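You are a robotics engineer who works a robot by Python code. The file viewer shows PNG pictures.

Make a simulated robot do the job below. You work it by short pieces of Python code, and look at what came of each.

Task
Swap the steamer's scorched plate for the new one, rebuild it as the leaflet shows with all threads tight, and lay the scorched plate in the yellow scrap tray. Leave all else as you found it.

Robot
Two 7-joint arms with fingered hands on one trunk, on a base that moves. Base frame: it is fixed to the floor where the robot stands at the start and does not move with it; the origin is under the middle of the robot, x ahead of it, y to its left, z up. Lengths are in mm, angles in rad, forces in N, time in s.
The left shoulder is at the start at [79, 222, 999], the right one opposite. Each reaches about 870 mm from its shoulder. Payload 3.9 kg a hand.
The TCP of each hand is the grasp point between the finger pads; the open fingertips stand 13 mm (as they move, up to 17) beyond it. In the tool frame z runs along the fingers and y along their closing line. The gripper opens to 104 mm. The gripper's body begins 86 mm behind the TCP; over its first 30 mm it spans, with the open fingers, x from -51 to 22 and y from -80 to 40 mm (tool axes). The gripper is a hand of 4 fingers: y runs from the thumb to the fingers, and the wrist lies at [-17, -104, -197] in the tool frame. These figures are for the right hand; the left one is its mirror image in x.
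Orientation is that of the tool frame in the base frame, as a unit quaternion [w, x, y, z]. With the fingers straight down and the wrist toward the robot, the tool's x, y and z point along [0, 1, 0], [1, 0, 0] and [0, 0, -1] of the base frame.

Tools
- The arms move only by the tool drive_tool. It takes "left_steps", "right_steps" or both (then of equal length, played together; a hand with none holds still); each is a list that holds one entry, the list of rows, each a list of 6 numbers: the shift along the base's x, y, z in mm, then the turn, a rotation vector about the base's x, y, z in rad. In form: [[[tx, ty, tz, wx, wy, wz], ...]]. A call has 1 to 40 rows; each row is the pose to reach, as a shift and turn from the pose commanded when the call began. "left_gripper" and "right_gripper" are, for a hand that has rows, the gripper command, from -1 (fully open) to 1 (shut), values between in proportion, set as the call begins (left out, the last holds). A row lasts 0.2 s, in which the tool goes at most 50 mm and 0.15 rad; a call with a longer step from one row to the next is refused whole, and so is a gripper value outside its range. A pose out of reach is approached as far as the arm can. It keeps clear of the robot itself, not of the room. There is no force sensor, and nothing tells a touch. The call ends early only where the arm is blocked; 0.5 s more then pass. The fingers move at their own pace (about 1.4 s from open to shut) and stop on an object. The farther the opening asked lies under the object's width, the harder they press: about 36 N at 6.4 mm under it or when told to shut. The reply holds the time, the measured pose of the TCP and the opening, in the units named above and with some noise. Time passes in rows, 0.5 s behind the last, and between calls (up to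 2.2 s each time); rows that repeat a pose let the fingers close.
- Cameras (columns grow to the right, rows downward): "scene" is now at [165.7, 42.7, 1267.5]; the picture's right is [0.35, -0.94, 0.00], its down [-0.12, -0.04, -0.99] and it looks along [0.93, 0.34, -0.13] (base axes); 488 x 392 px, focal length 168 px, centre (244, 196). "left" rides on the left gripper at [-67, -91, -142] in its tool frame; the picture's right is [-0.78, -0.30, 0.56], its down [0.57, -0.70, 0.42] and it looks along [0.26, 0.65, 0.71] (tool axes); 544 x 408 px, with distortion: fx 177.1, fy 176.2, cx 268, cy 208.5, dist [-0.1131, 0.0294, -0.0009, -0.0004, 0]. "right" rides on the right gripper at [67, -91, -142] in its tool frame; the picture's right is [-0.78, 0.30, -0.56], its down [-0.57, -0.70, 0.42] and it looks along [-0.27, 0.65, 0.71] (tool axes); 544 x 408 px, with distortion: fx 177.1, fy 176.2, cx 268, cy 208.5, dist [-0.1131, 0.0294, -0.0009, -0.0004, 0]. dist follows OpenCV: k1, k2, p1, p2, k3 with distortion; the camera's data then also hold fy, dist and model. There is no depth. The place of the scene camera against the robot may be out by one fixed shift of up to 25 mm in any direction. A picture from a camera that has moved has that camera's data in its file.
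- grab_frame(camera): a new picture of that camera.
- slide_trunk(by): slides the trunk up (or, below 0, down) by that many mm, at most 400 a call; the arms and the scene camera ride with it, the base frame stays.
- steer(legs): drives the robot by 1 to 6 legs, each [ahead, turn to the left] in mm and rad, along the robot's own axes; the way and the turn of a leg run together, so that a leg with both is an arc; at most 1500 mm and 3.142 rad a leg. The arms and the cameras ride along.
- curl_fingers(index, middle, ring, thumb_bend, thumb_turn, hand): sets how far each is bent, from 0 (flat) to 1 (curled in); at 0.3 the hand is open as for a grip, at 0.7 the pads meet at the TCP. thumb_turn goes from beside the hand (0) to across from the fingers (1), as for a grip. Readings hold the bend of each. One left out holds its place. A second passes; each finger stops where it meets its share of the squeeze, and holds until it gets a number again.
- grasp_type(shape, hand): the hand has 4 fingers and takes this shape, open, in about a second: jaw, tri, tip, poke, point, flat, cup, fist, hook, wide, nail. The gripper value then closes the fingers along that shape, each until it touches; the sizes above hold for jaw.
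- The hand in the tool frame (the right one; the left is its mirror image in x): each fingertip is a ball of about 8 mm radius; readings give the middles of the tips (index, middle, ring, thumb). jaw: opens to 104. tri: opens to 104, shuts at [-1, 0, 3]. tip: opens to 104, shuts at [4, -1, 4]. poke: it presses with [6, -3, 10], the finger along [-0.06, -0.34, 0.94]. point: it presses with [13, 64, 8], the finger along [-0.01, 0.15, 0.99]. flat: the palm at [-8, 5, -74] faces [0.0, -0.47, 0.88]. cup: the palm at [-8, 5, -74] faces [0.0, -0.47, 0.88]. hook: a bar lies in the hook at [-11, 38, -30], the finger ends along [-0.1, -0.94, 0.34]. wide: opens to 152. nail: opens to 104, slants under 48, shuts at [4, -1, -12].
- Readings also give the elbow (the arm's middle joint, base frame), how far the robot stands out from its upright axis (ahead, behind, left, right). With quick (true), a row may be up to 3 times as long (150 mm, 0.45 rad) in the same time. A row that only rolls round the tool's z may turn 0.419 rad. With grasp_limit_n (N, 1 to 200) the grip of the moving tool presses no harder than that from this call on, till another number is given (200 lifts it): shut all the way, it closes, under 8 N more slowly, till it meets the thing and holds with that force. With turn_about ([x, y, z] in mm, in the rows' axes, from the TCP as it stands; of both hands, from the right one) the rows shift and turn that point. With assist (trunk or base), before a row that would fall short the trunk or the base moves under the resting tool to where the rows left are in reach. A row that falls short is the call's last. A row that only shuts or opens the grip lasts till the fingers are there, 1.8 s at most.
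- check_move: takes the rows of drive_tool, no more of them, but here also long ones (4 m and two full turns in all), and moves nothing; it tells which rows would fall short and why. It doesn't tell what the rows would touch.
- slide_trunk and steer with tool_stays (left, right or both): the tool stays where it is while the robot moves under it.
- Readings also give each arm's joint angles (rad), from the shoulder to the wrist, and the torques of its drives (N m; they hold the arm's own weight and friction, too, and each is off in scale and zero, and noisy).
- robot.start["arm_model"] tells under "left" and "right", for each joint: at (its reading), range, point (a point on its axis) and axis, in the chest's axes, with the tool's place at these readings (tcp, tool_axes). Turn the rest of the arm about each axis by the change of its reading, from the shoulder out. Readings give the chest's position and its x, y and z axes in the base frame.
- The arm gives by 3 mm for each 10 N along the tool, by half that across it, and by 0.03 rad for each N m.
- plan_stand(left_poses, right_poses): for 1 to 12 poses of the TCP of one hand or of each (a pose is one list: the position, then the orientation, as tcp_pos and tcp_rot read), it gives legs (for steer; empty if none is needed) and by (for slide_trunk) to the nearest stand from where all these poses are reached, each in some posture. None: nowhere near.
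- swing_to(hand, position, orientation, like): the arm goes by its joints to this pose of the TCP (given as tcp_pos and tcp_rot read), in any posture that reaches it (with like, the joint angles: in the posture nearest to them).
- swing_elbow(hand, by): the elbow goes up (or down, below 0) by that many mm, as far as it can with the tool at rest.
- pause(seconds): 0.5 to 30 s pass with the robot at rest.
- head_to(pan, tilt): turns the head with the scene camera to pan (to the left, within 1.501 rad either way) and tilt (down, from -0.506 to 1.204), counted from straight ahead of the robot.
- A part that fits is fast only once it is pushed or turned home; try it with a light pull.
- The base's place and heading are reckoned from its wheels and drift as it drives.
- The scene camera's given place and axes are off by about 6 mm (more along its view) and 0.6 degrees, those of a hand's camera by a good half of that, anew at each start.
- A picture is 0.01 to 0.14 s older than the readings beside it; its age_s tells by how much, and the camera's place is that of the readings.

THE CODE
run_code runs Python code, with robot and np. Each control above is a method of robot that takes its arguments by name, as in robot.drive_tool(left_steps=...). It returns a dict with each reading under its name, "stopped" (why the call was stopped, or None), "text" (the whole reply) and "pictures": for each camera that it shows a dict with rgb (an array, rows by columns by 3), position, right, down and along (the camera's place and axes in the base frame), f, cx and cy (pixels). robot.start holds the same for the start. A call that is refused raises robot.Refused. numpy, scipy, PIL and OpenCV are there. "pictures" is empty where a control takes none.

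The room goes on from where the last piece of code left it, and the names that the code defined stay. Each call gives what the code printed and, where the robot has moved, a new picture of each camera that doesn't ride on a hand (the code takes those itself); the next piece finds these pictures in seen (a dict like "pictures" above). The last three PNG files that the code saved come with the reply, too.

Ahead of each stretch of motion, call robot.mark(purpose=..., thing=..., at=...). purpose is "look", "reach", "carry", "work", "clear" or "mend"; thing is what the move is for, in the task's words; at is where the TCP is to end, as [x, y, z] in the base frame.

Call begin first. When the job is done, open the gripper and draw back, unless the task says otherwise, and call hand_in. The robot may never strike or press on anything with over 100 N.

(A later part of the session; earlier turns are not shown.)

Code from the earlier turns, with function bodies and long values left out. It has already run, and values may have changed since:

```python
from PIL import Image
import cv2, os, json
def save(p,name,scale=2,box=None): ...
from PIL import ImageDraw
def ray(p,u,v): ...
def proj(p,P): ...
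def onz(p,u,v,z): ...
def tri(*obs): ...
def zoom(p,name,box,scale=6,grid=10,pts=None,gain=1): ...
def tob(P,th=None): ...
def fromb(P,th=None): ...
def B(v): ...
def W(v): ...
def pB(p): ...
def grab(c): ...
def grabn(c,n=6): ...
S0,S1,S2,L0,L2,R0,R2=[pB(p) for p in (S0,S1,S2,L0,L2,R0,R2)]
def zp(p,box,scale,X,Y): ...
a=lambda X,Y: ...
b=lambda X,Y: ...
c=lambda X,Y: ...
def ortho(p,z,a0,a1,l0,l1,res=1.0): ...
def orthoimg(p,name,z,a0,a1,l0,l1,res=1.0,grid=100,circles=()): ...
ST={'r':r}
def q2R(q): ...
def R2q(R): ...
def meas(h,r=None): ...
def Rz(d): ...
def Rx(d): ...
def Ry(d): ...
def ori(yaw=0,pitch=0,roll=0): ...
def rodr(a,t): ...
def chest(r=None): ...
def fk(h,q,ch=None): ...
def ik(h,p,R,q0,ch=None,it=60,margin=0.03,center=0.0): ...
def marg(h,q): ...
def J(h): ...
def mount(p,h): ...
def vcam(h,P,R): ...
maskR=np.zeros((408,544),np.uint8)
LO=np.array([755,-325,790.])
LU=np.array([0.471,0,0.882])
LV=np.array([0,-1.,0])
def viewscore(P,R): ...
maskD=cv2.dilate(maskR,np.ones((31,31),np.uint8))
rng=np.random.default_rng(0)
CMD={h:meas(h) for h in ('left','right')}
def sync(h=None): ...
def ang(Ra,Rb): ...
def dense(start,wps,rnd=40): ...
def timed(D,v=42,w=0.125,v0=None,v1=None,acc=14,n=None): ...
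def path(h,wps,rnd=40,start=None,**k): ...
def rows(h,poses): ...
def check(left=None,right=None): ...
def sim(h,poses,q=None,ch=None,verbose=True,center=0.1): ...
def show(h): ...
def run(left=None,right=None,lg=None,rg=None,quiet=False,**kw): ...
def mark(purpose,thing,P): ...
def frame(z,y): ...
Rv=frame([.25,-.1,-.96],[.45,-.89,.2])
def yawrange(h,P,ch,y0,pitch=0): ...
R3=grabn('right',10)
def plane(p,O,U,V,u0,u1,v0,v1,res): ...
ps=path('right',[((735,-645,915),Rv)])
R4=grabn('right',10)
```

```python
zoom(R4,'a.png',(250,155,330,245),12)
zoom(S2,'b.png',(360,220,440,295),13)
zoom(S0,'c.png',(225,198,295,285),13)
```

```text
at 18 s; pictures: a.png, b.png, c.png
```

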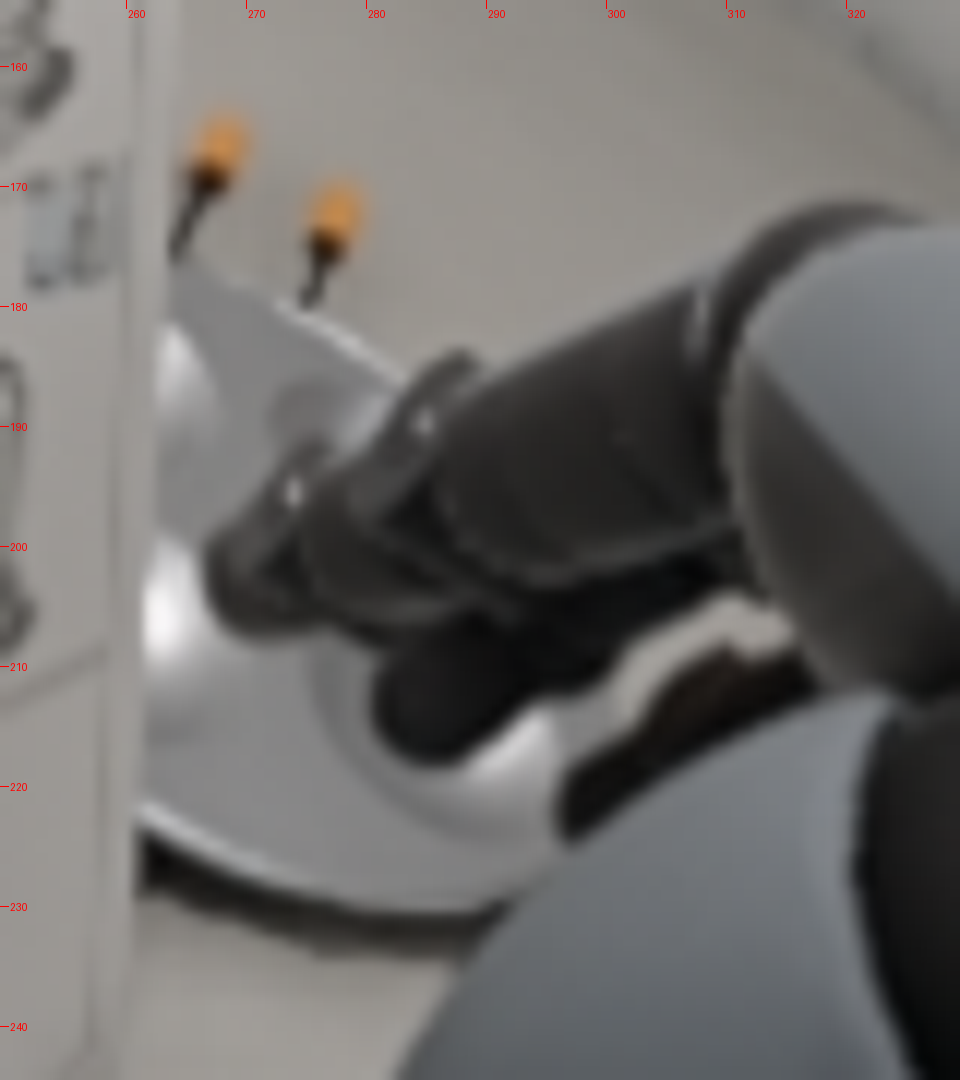

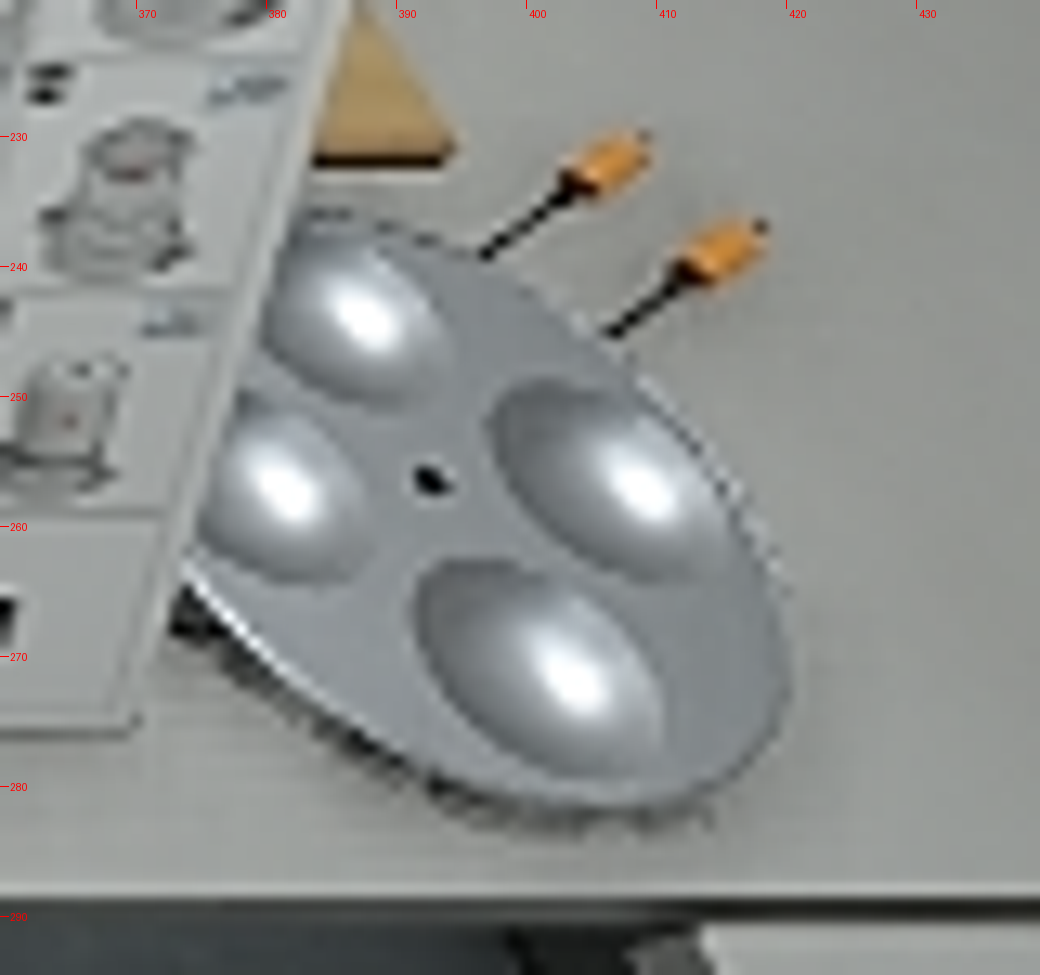

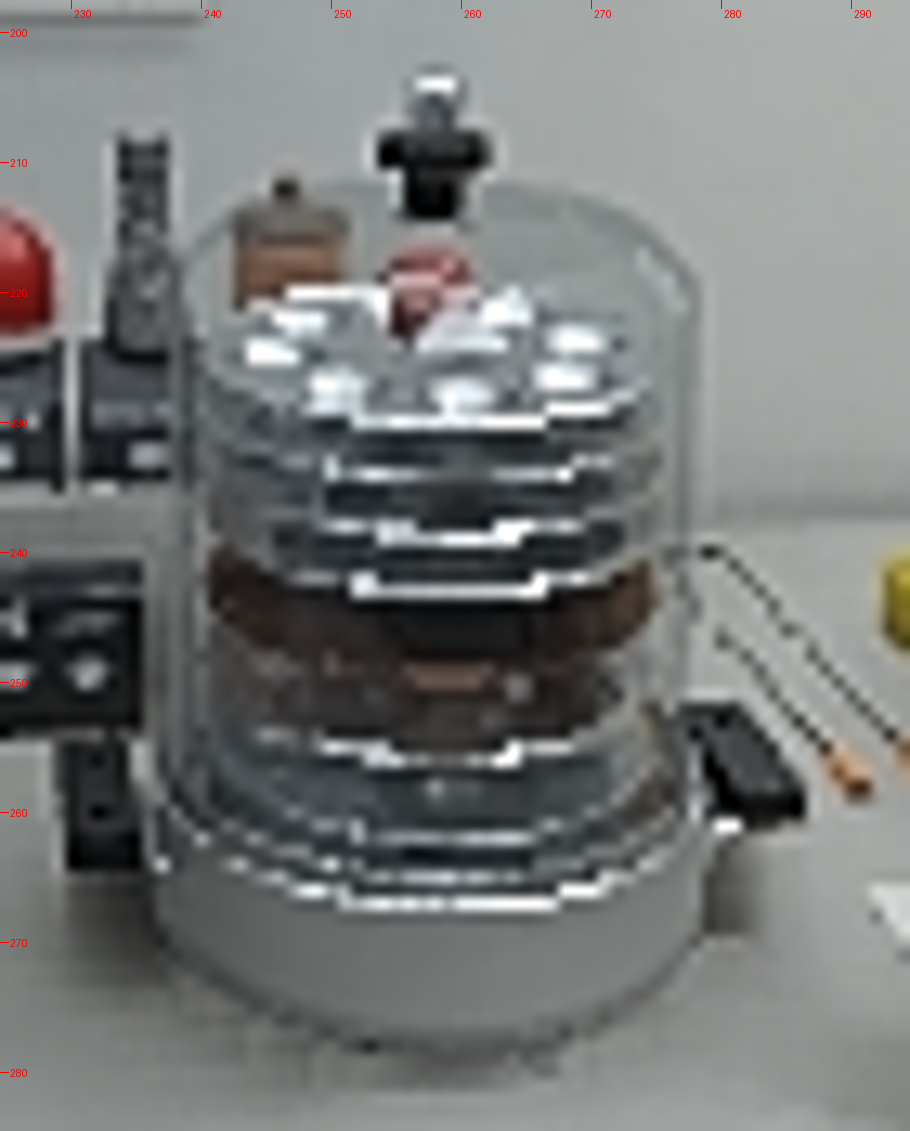

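```python
ZB=790.;AX=np.array([960.,-146.])
def hand_spheres(h,tips=None):
    tips=np.array(tips if tips is not None else [[12,59,3],[-11,60,4],[-35,60,0],[0,-60,1]],float)
    S=[]
    for t,m in zip(tips,[(10,35,-85),(-12,35,-85),(-35,35,-85),(0,-35,-85)]):
        for f in (0,.2,.4,.6,.8,1): S.append(np.r_[t+(np.array(m)-t)*f,8+5*f])
    for x in (-30,0):
        for y,z in ((20,-100),(-15,-105),(-45,-115)): S.append([x,y,z,25])
    S+=[[-17,-72,-152,42],[-17,-104,-197,48],[70,-99,-150,36],[35,-85,-150,18],[50,-115,-185,18]]
    S=np.array(S,float)
    if h=='left':S[:,0]*=-1
    return S
def spheres(h,P,R,pts=None,tips=None):
    S=hand_spheres(h,tips);o=np.c_[P+S[:,:3]@R.T,S[:,3]]
    if pts is not None:
        ex=[np.r_[pts[5]+(pts[4]-pts[5])*f,45+8*f] for f in np.linspace(0,1,7)]+[np.r_[pts[4]+(pts[3]-pts[4])*f,55] for f in (.5,1)]+[np.r_[pts[3]+(pts[1]-pts[3])*f,60] for f in (.25,.5)]
        o=np.r_[o,ex]
    return o
def dbox(X,lo,hi):
    d=np.maximum(np.array(lo)-X,X-np.array(hi));return np.linalg.norm(np.maximum(d,0),axis=1)+np.minimum(d.max(1),0)
def dcyl(X,c,r,z0,z1):
    d=np.c_[np.linalg.norm(X[:,:2]-c,axis=1)-r,np.maximum(z0-X[:,2],X[:,2]-z1)];return np.linalg.norm(np.maximum(d,0),axis=1)+np.minimum(d.max(1),0)
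LN=np.cross(LU,LV);LN*=np.sign(LN[2])
ENV={'bench':lambda X:dbox(X,(712,-1600,720),(1330,500,ZB)),
 'side':lambda X:dbox(X,(-600,-1500,720),(705,-870,ZB+15)),
 'wall':lambda X:1330-X[:,0],
 'leaflet':lambda X:dbox((X-LO)@np.array([LU,LV,LN]).T,(0,-3,-5),(316,437,0)),
 'leafback':lambda X:np.maximum(dbox(X,(755,-690,ZB),(955,-390,1040)),np.maximum((X-LO)@LN,(X-np.array([950,0,ZB]))@np.array([0.97,0,0.24]))),
 'shelf':lambda X:np.minimum(np.minimum(dbox(X,(1135,-222,ZB),(1330,500,925)),dbox(X,(1160,-215,ZB),(1240,50,1030))),np.minimum(dbox(X,(1160,50,ZB),(1240,500,1150)),dbox(X,(1100,-40,ZB),(1140,320,860)))),
 'pot':lambda X:np.minimum(dcyl(X,AX,106,ZB,845),dbox(X,(925,-285,ZB),(1000,-7,856))),
 'dome':lambda X:np.minimum(dcyl(X,AX,100,ZB,1065),dcyl(X,AX,23,ZB,1118))}
def clear(h,P,R,pts=None,tips=None,skip=()):
    S=spheres(h,P,R,pts,tips);o={}
    for k,f in ENV.items():
        if k in skip: continue
        d=f(S[:,:3])-S[:,3];i=int(d.argmin());o[k]=(round(float(d[i])),i)
    return o
def simc(h,poses,q=None,ch=None,tips=None,skip=(),center=0.1,verbose=True):
    q=J(h) if q is None else q;worst=0;mm=9;best={}
    for n_,(P,R) in enumerate(poses):
        q,e,pts=ik(h,P,R,q,ch,center=center,margin=0.01);worst=max(worst,e);mm=min(mm,marg(h,q))
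        for k,(d,i) in clear(h,P,R,pts,tips,skip).items():
            if k not in best or d<best[k][0]:best[k]=(d,i,n_)
    if verbose:print('sim',h,len(poses),'err',round(worst,1),'margin',round(mm,2),'q',q.round(2),'elbow',pts[3].round(),{k:v for k,v in best.items() if v[0]<70})
    return q,worst,mm,min(v[0] for v in best.values())
tg=np.array([[875,-146,z] for z in (850,914,1014)]+[[960,-146,1118],[960,-146,1030],[960,-231,1014],[960,-61,1014]],float)
def vis(h,P,R,tg):
    c=vcam(h,P,R);d=tg-c['position'];cz=d@c['along']/np.linalg.norm(d,axis=1);uv=proj(c,tg)
    ok=(cz>0.45)&(uv[:,0]>12)&(uv[:,0]<532)&(uv[:,1]>12)&(uv[:,1]<396)
    ui=np.clip(np.nan_to_num(uv),0,[543,407]).astype(int)
    if h=='left': ui[:,0]=np.clip(536-ui[:,0],0,543)
    return ok&(maskD[ui[:,1],ui[:,0]]==0),c,uv
res=[]
for i in range(20000):
    y,pt,ro=rng.uniform(-40,50),rng.uniform(-10,60),rng.uniform(-40,40);R=ori(y,pt,ro)
    P=np.array([rng.uniform(740,930),rng.uniform(-330,-150),rng.uniform(830,1050)])
    ok,c,uv=vis('right',P,R,tg)
    if not ok.all() or c['position'][2]>1060:continue
    if min(v[0] for v in clear('right',P,R).values())<25:continue
    res.append((np.linalg.norm(c['position']-[960,-146,990]),P,(y,pt,ro),c['position']))
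res.sort(key=lambda x:x[0]);print(len(res));k=0
for d,P,o,cp in res:
    q,e,pts=ik('right',P,ori(*o),robot.start['right_joint angles'],center=0.3)
    if e<1 and marg('right',q)>0.1:
        print(round(d),P.round(),np.round(o),cp.round(),q,pts[3].round());k+=1
        if k>8:break
```

```text
764
245 [ 833. -212.  946.] [-37.  32.  28.] [ 726.  -98. 1041.] [ 2.04 -0.26 -2.    1.52 -1.89  1.75  0.06] [ 718. -320. 1321.]
274 [ 804. -212.  927.] [-31.  22.  28.] [ 692. -129. 1046.] [ 1.97 -0.12 -1.95  1.76 -2.09  1.67  0.09] [ 744. -354. 1323.]
275 [ 796. -209.  920.] [-29.  30.   4.] [ 693.  -83. 1002.] [ 2.02 -0.28 -1.97  1.52 -1.87  1.74 -0.36] [ 715. -316. 1313.]
281 [ 806. -243.  962.] [-25.  40.  11.] [ 682. -124. 1025.] [ 2.2  -0.28 -2.01  1.7  -1.85  1.76 -0.13] [ 695. -305. 1349.]
282 [ 822. -262. 1016.] [-18.  49.   0.] [ 682. -147. 1042.] [ 2.38 -0.24 -2.    1.84 -1.85  1.78 -0.3 ] [ 673. -303. 1392.]
283 [ 792. -240.  992.] [-21.  33. -38.] [ 682.  -95. 1007.] [ 2.29 -0.26 -1.94  1.53 -1.62  1.77 -1.16] [ 684. -303. 1372.]
284 [ 779. -222.  996.] [-28.  28. -23.] [ 693.  -70. 1047.] [ 2.29 -0.2  -1.9   1.52 -1.53  1.73 -0.91] [ 690. -313. 1383.]
286 [ 783. -225.  954.] [-26.  33. -17.] [ 682.  -81. 1003.] [ 2.18 -0.29 -1.95  1.52 -1.69  1.76 -0.74] [ 695. -304. 1345.]
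291 [ 813. -265.  928.] [  2.  22. -28.] [ 670. -165.  984.] [ 2.   -0.01 -1.97  1.85 -2.14  1.63 -1.04] [ 754. -377. 1345.]
at 18 s; pictures: none, as the robot has not moved
```

```python
sync('right')
Ro=ori(2,22,-28)
ps=path('right',[((735,-430,925),Rv),((760,-330,935),ori(-25,18,-15)),((813,-265,928),Ro)],rnd=60)
simc('right',ps);t=check(right=ps);print(t)
if 'every row' in t:
    mark('look','steamer',ps[-1][0]);run(right=ps)
    R5=grabn('right',10);save(R5,'a.png',2.5)
```

```text
sim right 17 err 0.0 margin 0.01 q [ 2.15 -0.1  -2.03  1.83 -2.01  1.5  -0.97] elbow [ 727. -347. 1368.] {'leaflet': (-1, 12, 13), 'leafback': (17, 0, 9), 'dome': (26, 0, 16)}
every row is in reach
right fingertips at the last pose, as now bent (base frame): [[891.0, 139.0, 942.0], [901.0, 121.0, 952.0], [909.0, 103.0, 967.0], [805.0, 62.0, 911.0]]
right t 21.7 P [ 812.17 -264.99  930.1 ] dP [-0.83  0.01  2.1 ] dR [ 0.09  0.78 -0.04] open 103.8 q [ 1.99  0.01 -1.96  1.85 -2.14  1.63 -1.05] tq [11.55  7.04  4.39  0.11 -0.19  0.96  0.13]
at 22 s; pictures: scene, a.png
```

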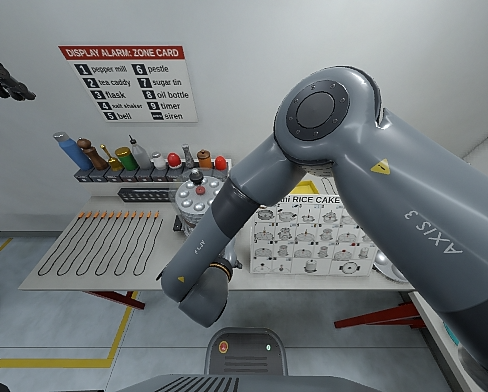

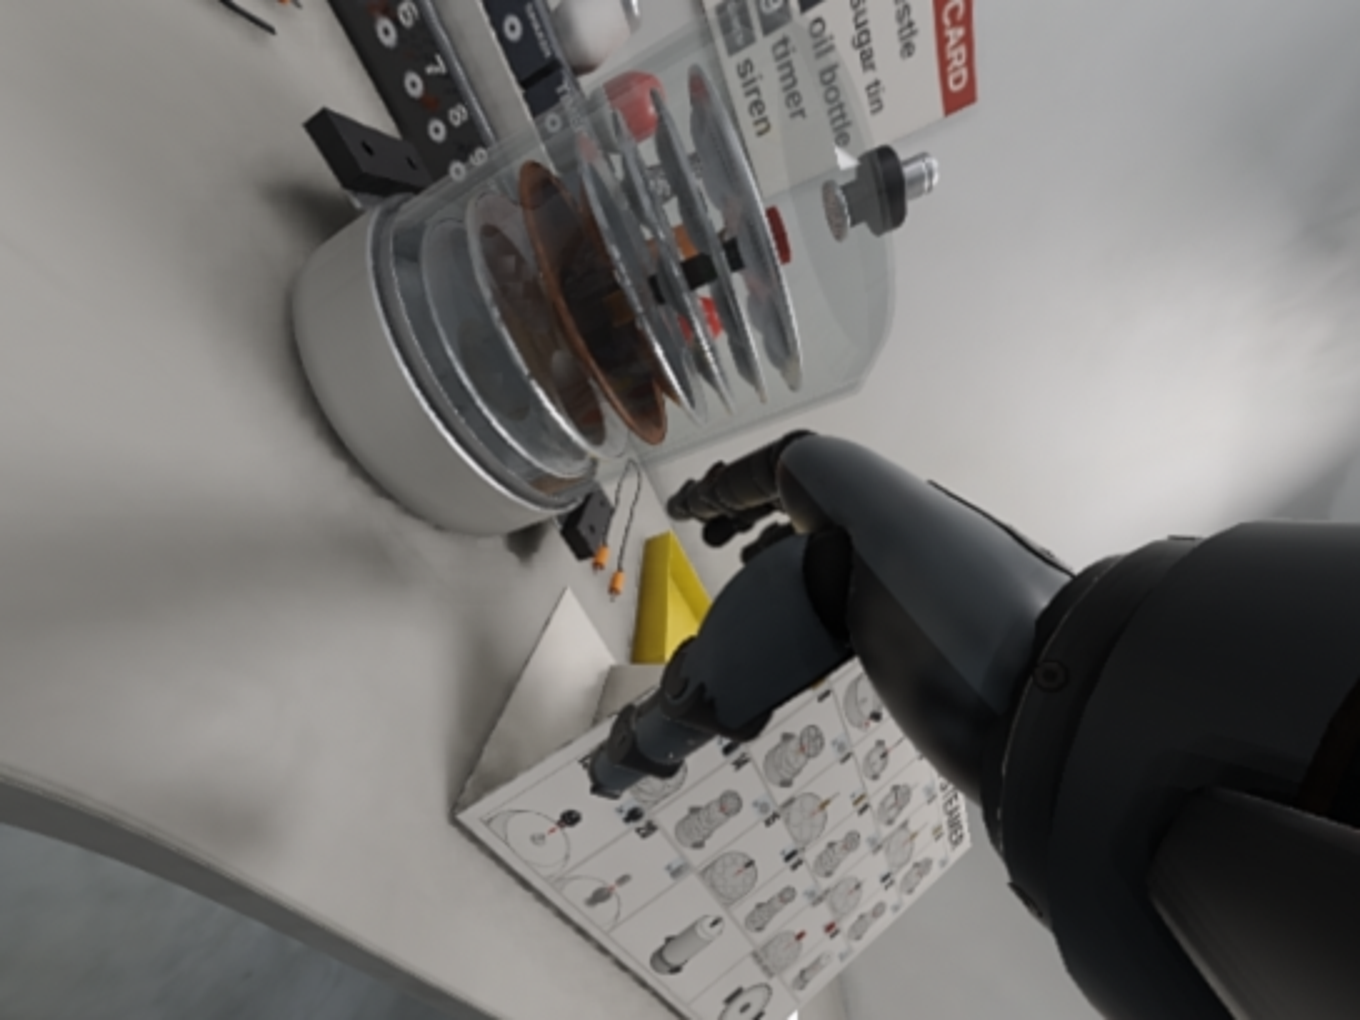

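```python
S3=grabn('scene')
im=np.concatenate([S2['rgb'][180:290,235:400],S3['rgb'][180:290,235:400]],0)
Image.fromarray(im.astype(np.uint8)).resize((165*5,220*5),Image.BICUBIC).save('a.png')
print(S3['position']-S2['position'])
def side(p,name,c=None,z0=780,z1=1130,w=130,res=0.3,grid=10,pts=None,gain=1.0):
    "upright view on the vertical plane through c that faces the camera"
    c=AX if c is None else np.array(c[:2],float);d=c-p['position'][:2];d/=np.linalg.norm(d);V=np.array([d[1],-d[0],0])
    a=plane(p,np.r_[c,0],np.array([0,0,1.]),V,z0,z1,-w,w,res)
    im=Image.fromarray(np.clip(a*gain,0,255).astype(np.uint8));dr=ImageDraw.Draw(im)
    for z in range(int(np.ceil(z0/grid))*grid,int(z1),grid):
        Y=(z1-z)/res;dr.line([0,Y,8,Y],fill=(255,0,0));dr.text((10,Y-5),str(z),fill=(255,0,0));dr.line([im.width-8,Y,im.width,Y],fill=(255,0,0))
    for x in range(-int(w//grid)*grid,int(w),grid):
        X=(x+w)/res;dr.line([X,0,X,8],fill=(255,0,0));dr.text((X-6,9),str(x),fill=(255,0,0))
    if pts is not None:
        o=p['position'];n3=np.r_[d,0]
        for Q in np.atleast_2d(pts):
            t=((np.r_[c,0]-o)@n3)/((Q-o)@n3);Y=o+(Q-o)*t;X=((Y-np.r_[c,0])@V+w)/res;Z=(z1-Y[2])/res
            dr.ellipse([X-1.2,Z-1.2,X+1.2,Z+1.2],fill=(0,255,0))
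    if name: im.save(name)
    return im
side(R5,'b.png',z0=720,z1=1130,res=0.28,gain=1.3);print(R5['position'])
```

```text
[ 0.27 -0.13  1.3 ]
[ 671.2  -166.01  988.9 ]
at 22 s; pictures: a.png, b.png
```

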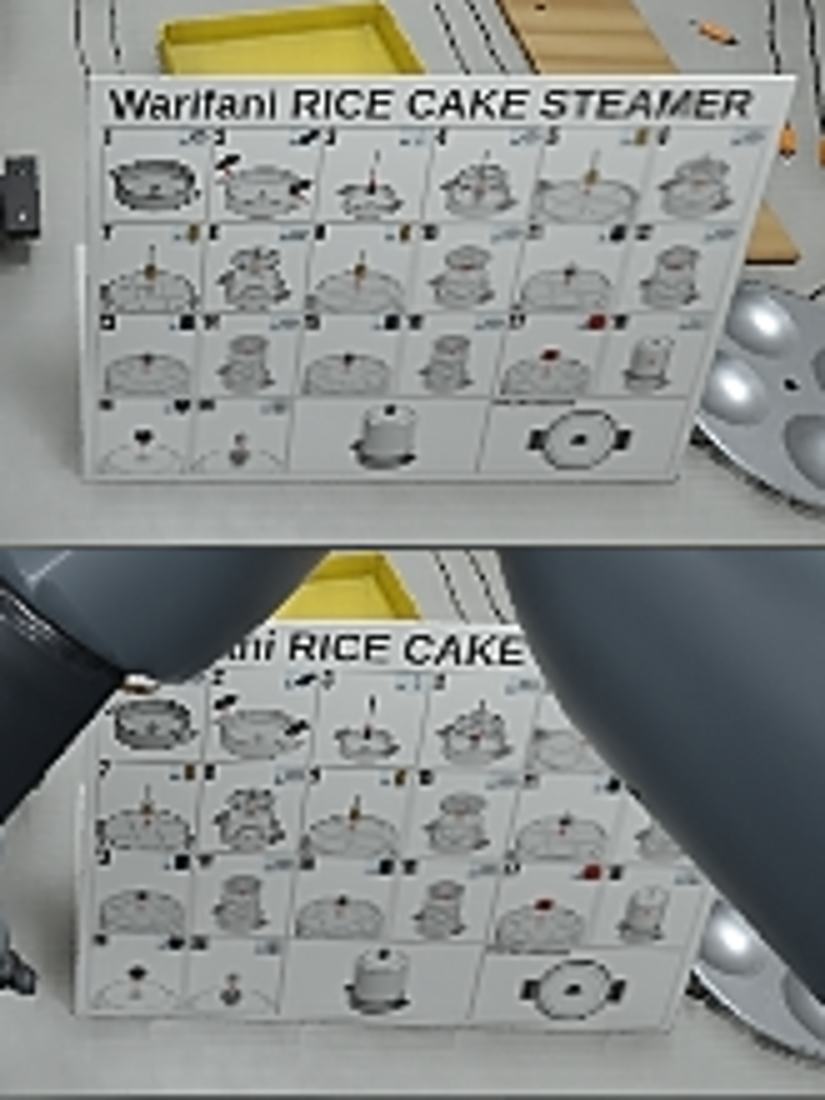

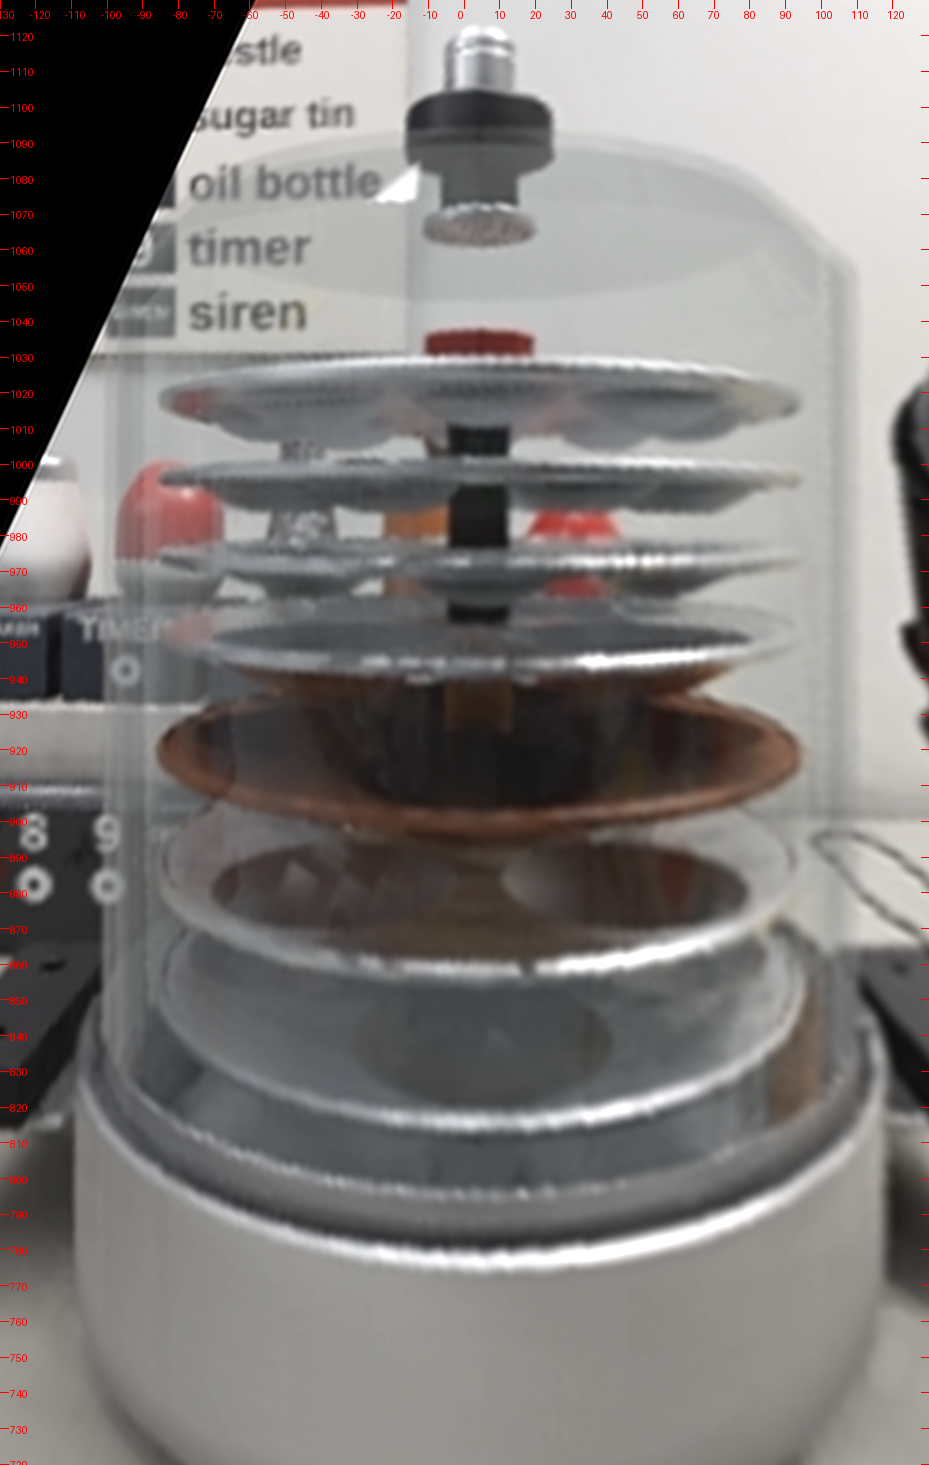

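```python
print(onz(S3,250.3,273,ZB),onz(S3,368.5,275.5,ZB),onz(S2,251.3,275.5,ZB),onz(S2,370,275.5,ZB))
LO0,LU0,LV0=LO.copy(),LU.copy(),LV.copy()
dl=onz(S3,250.3,273,ZB)-onz(S2,251.3,275.5,ZB);dr_=onz(S3,368.5,275.5,ZB)-onz(S2,370,275.5,ZB);print(dl,dr_)
rot=np.degrees(-(dl[0]-dr_[0])/435);print('turn',rot)
LO=LO0+dl;LU=Rz(rot)@LU0;LV=Rz(rot)@LV0;LN=np.cross(LU,LV);LN*=np.sign(LN[2])
AX=np.array([960.,-149.])
def tips(h):
    t=np.array(ST['r'][h+'_fingertips'],float)
    if h=='left':t[:,0]*=-1
    return t
def go(left=None,right=None,lg=None,rg=None,minclr=12,skip=(),dry=False,tp=None,**kw):
    ok=True
    for h,ps in (('left',left),('right',right)):
        if ps:
            q,e,m,c=simc(h,ps,tips=(tp or {}).get(h,tips(h)),skip=skip)
            if c<minclr: ok=False;print('TOO CLOSE',h,c)
    N=max(len(left or []),len(right or []))
    pad=lambda ps:(list(ps)+[ps[-1]]*(N-len(ps))) if ps else None
    t=check(left=pad(left),right=pad(right))
    if 'every row is in reach' not in t: ok=False;print(t)
    if dry: print('dry ok' if ok else 'dry NOT ok');return ok
    if not ok: raise RuntimeError('not moved')
    return run(left=left,right=right,lg=lg,rg=rg,**kw)
sync('left')
RK=ori(-20)
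ps=path('left',[((950,-130,1260),RK),((960,-149,1165),RK)],rnd=70)
mark('reach','steamer lid knob',(960,-149,1165))
go(left=ps,lg=-0.55)
L3=grabn('left',8);R6=grabn('right',8);save(L3,'a.png',2);save(R6,'b.png',2)
print(ST['r']['left_fingertips'],ST['r']['left_bend'])
```

```text
[ 761.73 -324.7   790.  ] [ 753.86 -758.04  790.  ] [ 752.6  -328.05  790.  ] [ 753.43 -762.63  790.  ]
[9.14 3.34 0.  ] [0.43 4.59 0.  ]
turn -1.1470991723283928
sim left 11 err 0.0 margin 0.15 q [-0.67  2.42  0.84  2.15  1.66 -0.67  0.85] elbow [ 595.  110. 1446.] {'dome': (49, 6, 10)}
left t 24.5 P [ 960.4  -149.03 1162.9 ] dP [ 0.4  -0.03 -2.1 ] dR [-0.09  0.21 -0.02] open 80.4 q [ 0.88  1.21 -0.55  2.24  1.18 -1.42  0.77] tq [13.23  6.49 10.7   0.75 -1.5   0.3   0.07]
[[-11.3, 48.1, 3.6], [10.8, 48.0, 4.2], [34.2, 48.8, 0.6], [-0.4, -49.2, 3.3]] [0.39, 0.39, 0.39, 0.4, 0.99]
at 24 s; pictures: scene, a.png, b.png
```

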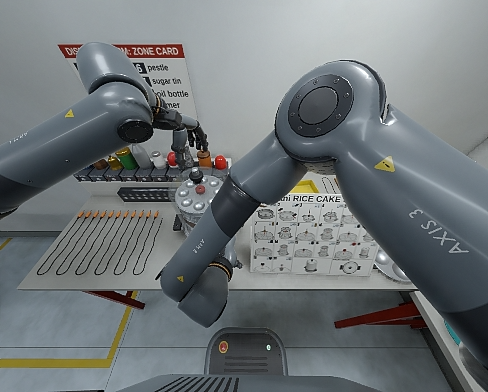

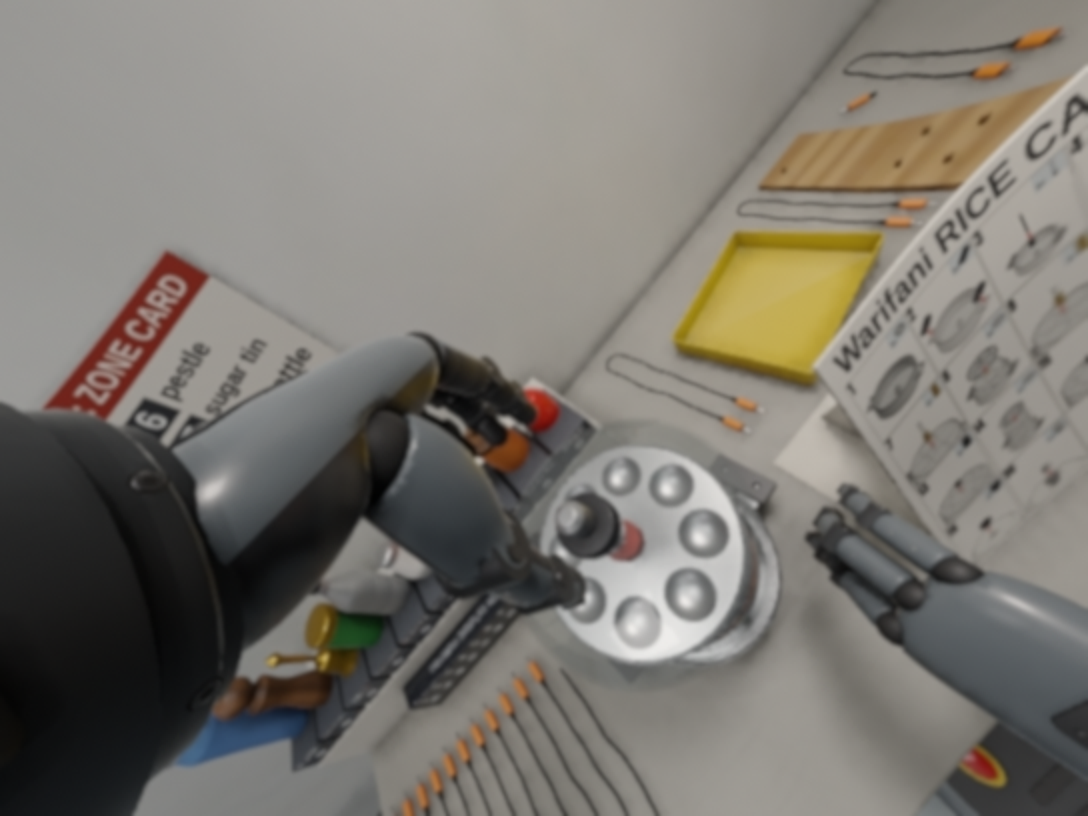

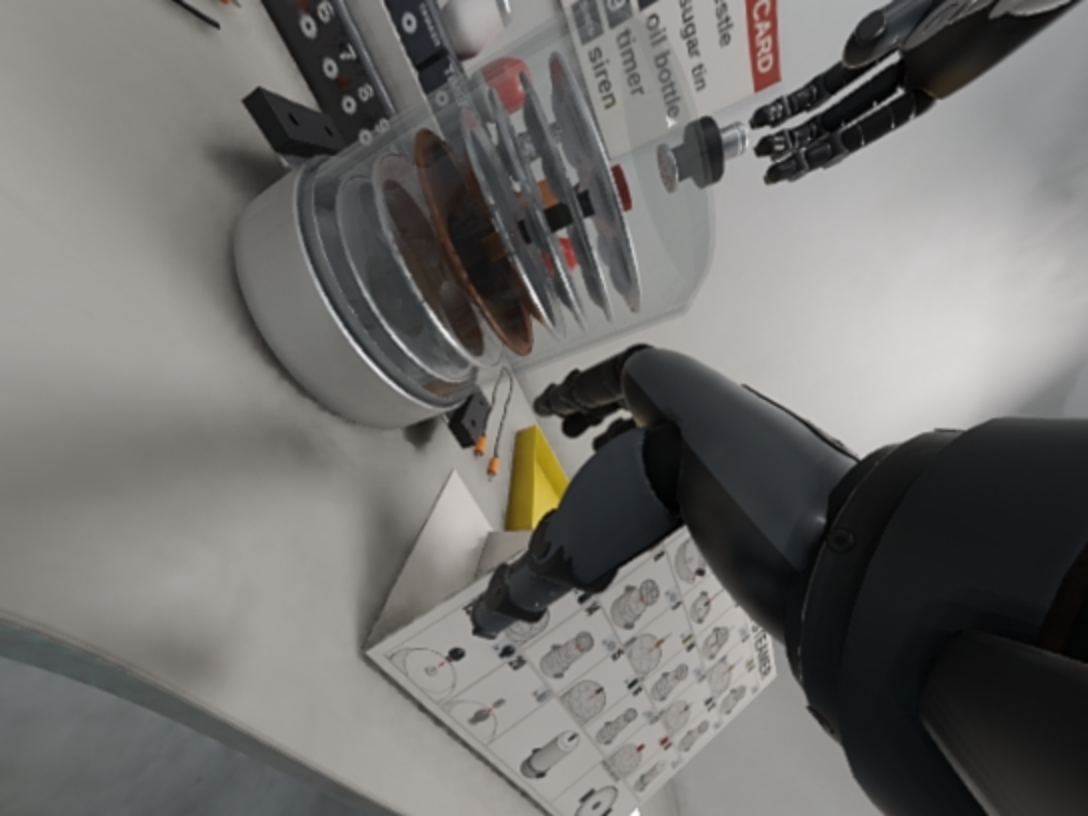

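```python
VIEWS={'S2':(S2,'scene'),'S3':(S3,'scene'),'L2':(L2,'left'),'L3':(L3,'left'),'R2':(R2,'right'),'R3':(R3,'right'),'R4':(R4,'right'),'R5':(R5,'right')}
maskL=np.zeros_like(maskR);maskL[:,:537]=maskR[:,:537][:,::-1];maskL[:, :8]=maskL[:,8:9]
def rect(p,cam,O,U,V,u0,u1,v0,v1,res):
    A,Bq=np.meshgrid(np.arange(u1,u0,-res),np.arange(v0,v1,res),indexing='ij')
    P=O+A[...,None]*U+Bq[...,None]*V
    uv=proj(p,P.reshape(-1,3)).reshape(A.shape+(2,)).astype(np.float32)
    d=P-p['position'];bad=(d@p['along'])/np.linalg.norm(d,axis=-1)<0.4;uv[bad]=-100
    g=np.asarray(p['rgb'],np.float32)
    im=cv2.remap(g,uv[...,0],uv[...,1],cv2.INTER_CUBIC)
    m=np.ones(g.shape[:2],np.uint8)
    if cam!='scene': m=1-cv2.dilate(maskR if cam=='right' else maskL,np.ones((9,9),np.uint8))
    m=cv2.remap(m,uv[...,0],uv[...,1],cv2.INTER_NEAREST)
    return im,m
def tracks(names,O,U,V,box,res,hw,sr,blur,thr=0.85,nmax=60,seeds=None):
    u0,u1,v0,v1=box;I={}
    for nme in names:
        im,m=rect(*VIEWS[nme],O,U,V,*box,res);g=cv2.GaussianBlur(im.mean(2),(0,0),blur);I[nme]=(g,m)
    ref=names[0];g,m=I[ref]
    if seeds is None:
        cs=cv2.goodFeaturesToTrack(g,nmax,0.03,hw,mask=cv2.erode(m,np.ones((2*hw+1,2*hw+1),np.uint8)),blockSize=hw)[:,0]
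    else: cs=[((v-v0)/res,(u1-u)/res) for u,v in seeds]
    out=[]
    for x,y in np.round(cs).astype(int):
        if min(x,y)<hw or x>=g.shape[1]-hw or y>=g.shape[0]-hw:continue
        T=g[y-hw:y+hw+1,x-hw:x+hw+1];tr={}
        def px(nme,x,y):return proj(VIEWS[nme][0],O+(u1-y*res)*U+(v0+x*res)*V)[0]
        tr[ref]=px(ref,x,y)
        for nme in names[1:]:
            g2,m2=I[nme];ya,xa=max(0,y-hw-sr),max(0,x-hw-sr);Wn=g2[ya:y+hw+sr+1,xa:x+hw+sr+1]
            c=cv2.matchTemplate(Wn,T,cv2.TM_CCOEFF_NORMED);j,i=np.unravel_index(c.argmax(),c.shape)
            if c[j,i]<thr or j in(0,c.shape[0]-1) or i in(0,c.shape[1]-1):continue
            if m2[ya+j:ya+j+2*hw+1,xa+i:xa+i+2*hw+1].min()==0:continue
            dx=(c[j,i-1]-c[j,i+1])/(2*(c[j,i-1]-2*c[j,i]+c[j,i+1]));dy=(c[j-1,i]-c[j+1,i])/(2*(c[j-1,i]-2*c[j,i]+c[j+1,i]))
            tr[nme]=px(nme,xa+i+dx+hw,ya+j+dy+hw)
        if len(tr)>1:out.append(tr)
    return out
TR={}
TR['card']=tracks(['R2','S2','L2','L3','R5'],np.array([1327,0,0.]),np.array([0,0,1.]),np.array([0,-1.,0]),(950,1400,-480,160),1.5,14,14,1.6)
TR['leaf']=tracks(['R3','R4','R2','S2'],LO0,LU0,LV0,(0,320,0,440),0.8,20,25,2.5,thr=0.85)
TR['leaf2']=tracks(['R4','R3','R2','S2'],LO0,LU0,LV0,(0,320,160,440),0.8,20,25,2.5,thr=0.85,nmax=30)
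TR['leaf3']=tracks(['R5','L3','S3'],LO,LU,LV,(0,320,0,440),0.8,20,25,2.5,thr=0.85)
seeds=[(1030,-l) for l in (118,153,189,225,261,297,-340,-377,-1020,-1045)]+[(760,-l) for l in (98,168,240,311)]+[(1290,345),(1275,750),(1280,1135),(1020,850),(1020,905),(1255,850),(930,990),(900,1010),(1210,1020)]
TR['bench']=tracks(['L3','R2','L2','S2','R5'],np.array([0,0,795.]),np.array([1,0,0.]),np.array([0,-1.,0]),(700,1340,-500,1200),1.0,22,16,2.5,thr=0.8,seeds=seeds)+tracks(['L2','R2','S2'],np.array([0,0,795.]),np.array([1,0,0.]),np.array([0,-1.,0]),(700,1340,-500,1200),1.0,22,16,2.5,thr=0.8,seeds=seeds[10:14])
for k,v in TR.items():
    print(k,len(v),{n:sum(n in t for t in v) for n in VIEWS})
for t in TR['bench']: print(list(t),tri(*[(VIEWS[n][0],*t[n]) for n in t]))
```

```text
card 37 {'S2': 37, 'S3': 0, 'L2': 34, 'L3': 8, 'R2': 37, 'R3': 0, 'R4': 0, 'R5': 18}
leaf 49 {'S2': 36, 'S3': 0, 'L2': 0, 'L3': 0, 'R2': 35, 'R3': 49, 'R4': 20, 'R5': 0}
leaf2 28 {'S2': 18, 'S3': 0, 'L2': 0, 'L3': 0, 'R2': 19, 'R3': 21, 'R4': 28, 'R5': 0}
leaf3 40 {'S2': 0, 'S3': 40, 'L2': 0, 'L3': 10, 'R2': 0, 'R3': 0, 'R4': 0, 'R5': 40}
bench 17 {'S2': 12, 'S3': 0, 'L2': 11, 'L3': 13, 'R2': 8, 'R3': 0, 'R4': 0, 'R5': 2}
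['L3', 'R2', 'L2', 'S2'] (array([1031.2,  114.8,  789.1]), [5.8, 8.3, 5.7, 4.9])
['L3', 'R2', 'L2', 'S2'] (array([1031.8,  151. ,  787.6]), [5.7, 8.1, 6.4, 4.9])
['L3', 'R2', 'L2', 'S2'] (array([1027.4,  181.9,  794.2]), [6.4, 7.2, 3.1, 4.8])
['L3', 'R2', 'L2', 'S2'] (array([1027.1,  216.6,  795.5]), [6.5, 7.5, 3.6, 4.5])
['L3', 'R2', 'L2', 'S2'] (array([1027.6,  252.4,  795.3]), [6.4, 7.4, 3.9, 4.0])
['L3', 'S2'] (array([1025.7,  282.7,  802.8]), [5.2, 5.2])
['L3', 'R2'] (array([1029.5, -343.8,  782.6]), [4.5, 4.5])
['L3', 'R2', 'R5'] (array([1023.5, -379. ,  800.1]), [6.2, 2.9, 4.4])
['L3', 'R5'] (array([ 1028.6, -1063.9,   787.7]), [5.9, 5.9])
['L3', 'R2', 'L2'] (array([1278.1, -342.7,  802.4]), [4.3, 6.4, 2.1])
['L3', 'L2'] (array([1261. , -731.1,  810.7]), [1.1, 1.1])
['L3', 'S2'] (array([1265.8, -867.7,  782. ]), [0.5, 0.5])
['L3', 'S2'] (array([ 1226. , -1056.8,   773.4]), [0.8, 0.8])
['L2', 'S2'] (array([759.3,  99.5, 780.6]), [0.7, 0.7])
['L2', 'S2'] (array([759.5, 170.8, 781.2]), [0.5, 0.5])
['L2', 'S2'] (array([759.4, 244.4, 780.5]), [0.5, 0.5])
['L2', 'S2'] (array([759.7, 316.7, 780.7]), [0.2, 0.2])
at 24 s; pictures: none, as the robot has not moved
```

```python
def tipsW(h,r=None):
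    r=r or ST['r'];P,R=meas(h,r);return P+np.array(r[h+'_fingertips'])@R.T
S4=grabn('scene',8)
TL3=tipsW('left');TR3=tipsW('right');print(TL3,TR3)
zoom(R6,'a.png',(315,20,450,110),10,pts=TL3,gain=1.6)
zoom(L3,'b.png',(255,180,445,340),7,pts=np.r_[TL3,TR3],gain=1.5)
zoom(S4,'c.png',(160,115,230,205),12,pts=TL3,gain=1.5)
```

```text
[[1001.72 -176.12 1159.19]
 [1009.18 -155.32 1158.53]
 [1017.96 -133.6  1162.06]
 [ 914.03 -132.57 1159.75]] [[ 867.54 -244.08  941.31]
 [ 869.91 -264.26  951.57]
 [ 868.83 -284.5   966.47]
 [ 756.54 -277.61  910.09]]
at 24 s; pictures: a.png, b.png, c.png
```

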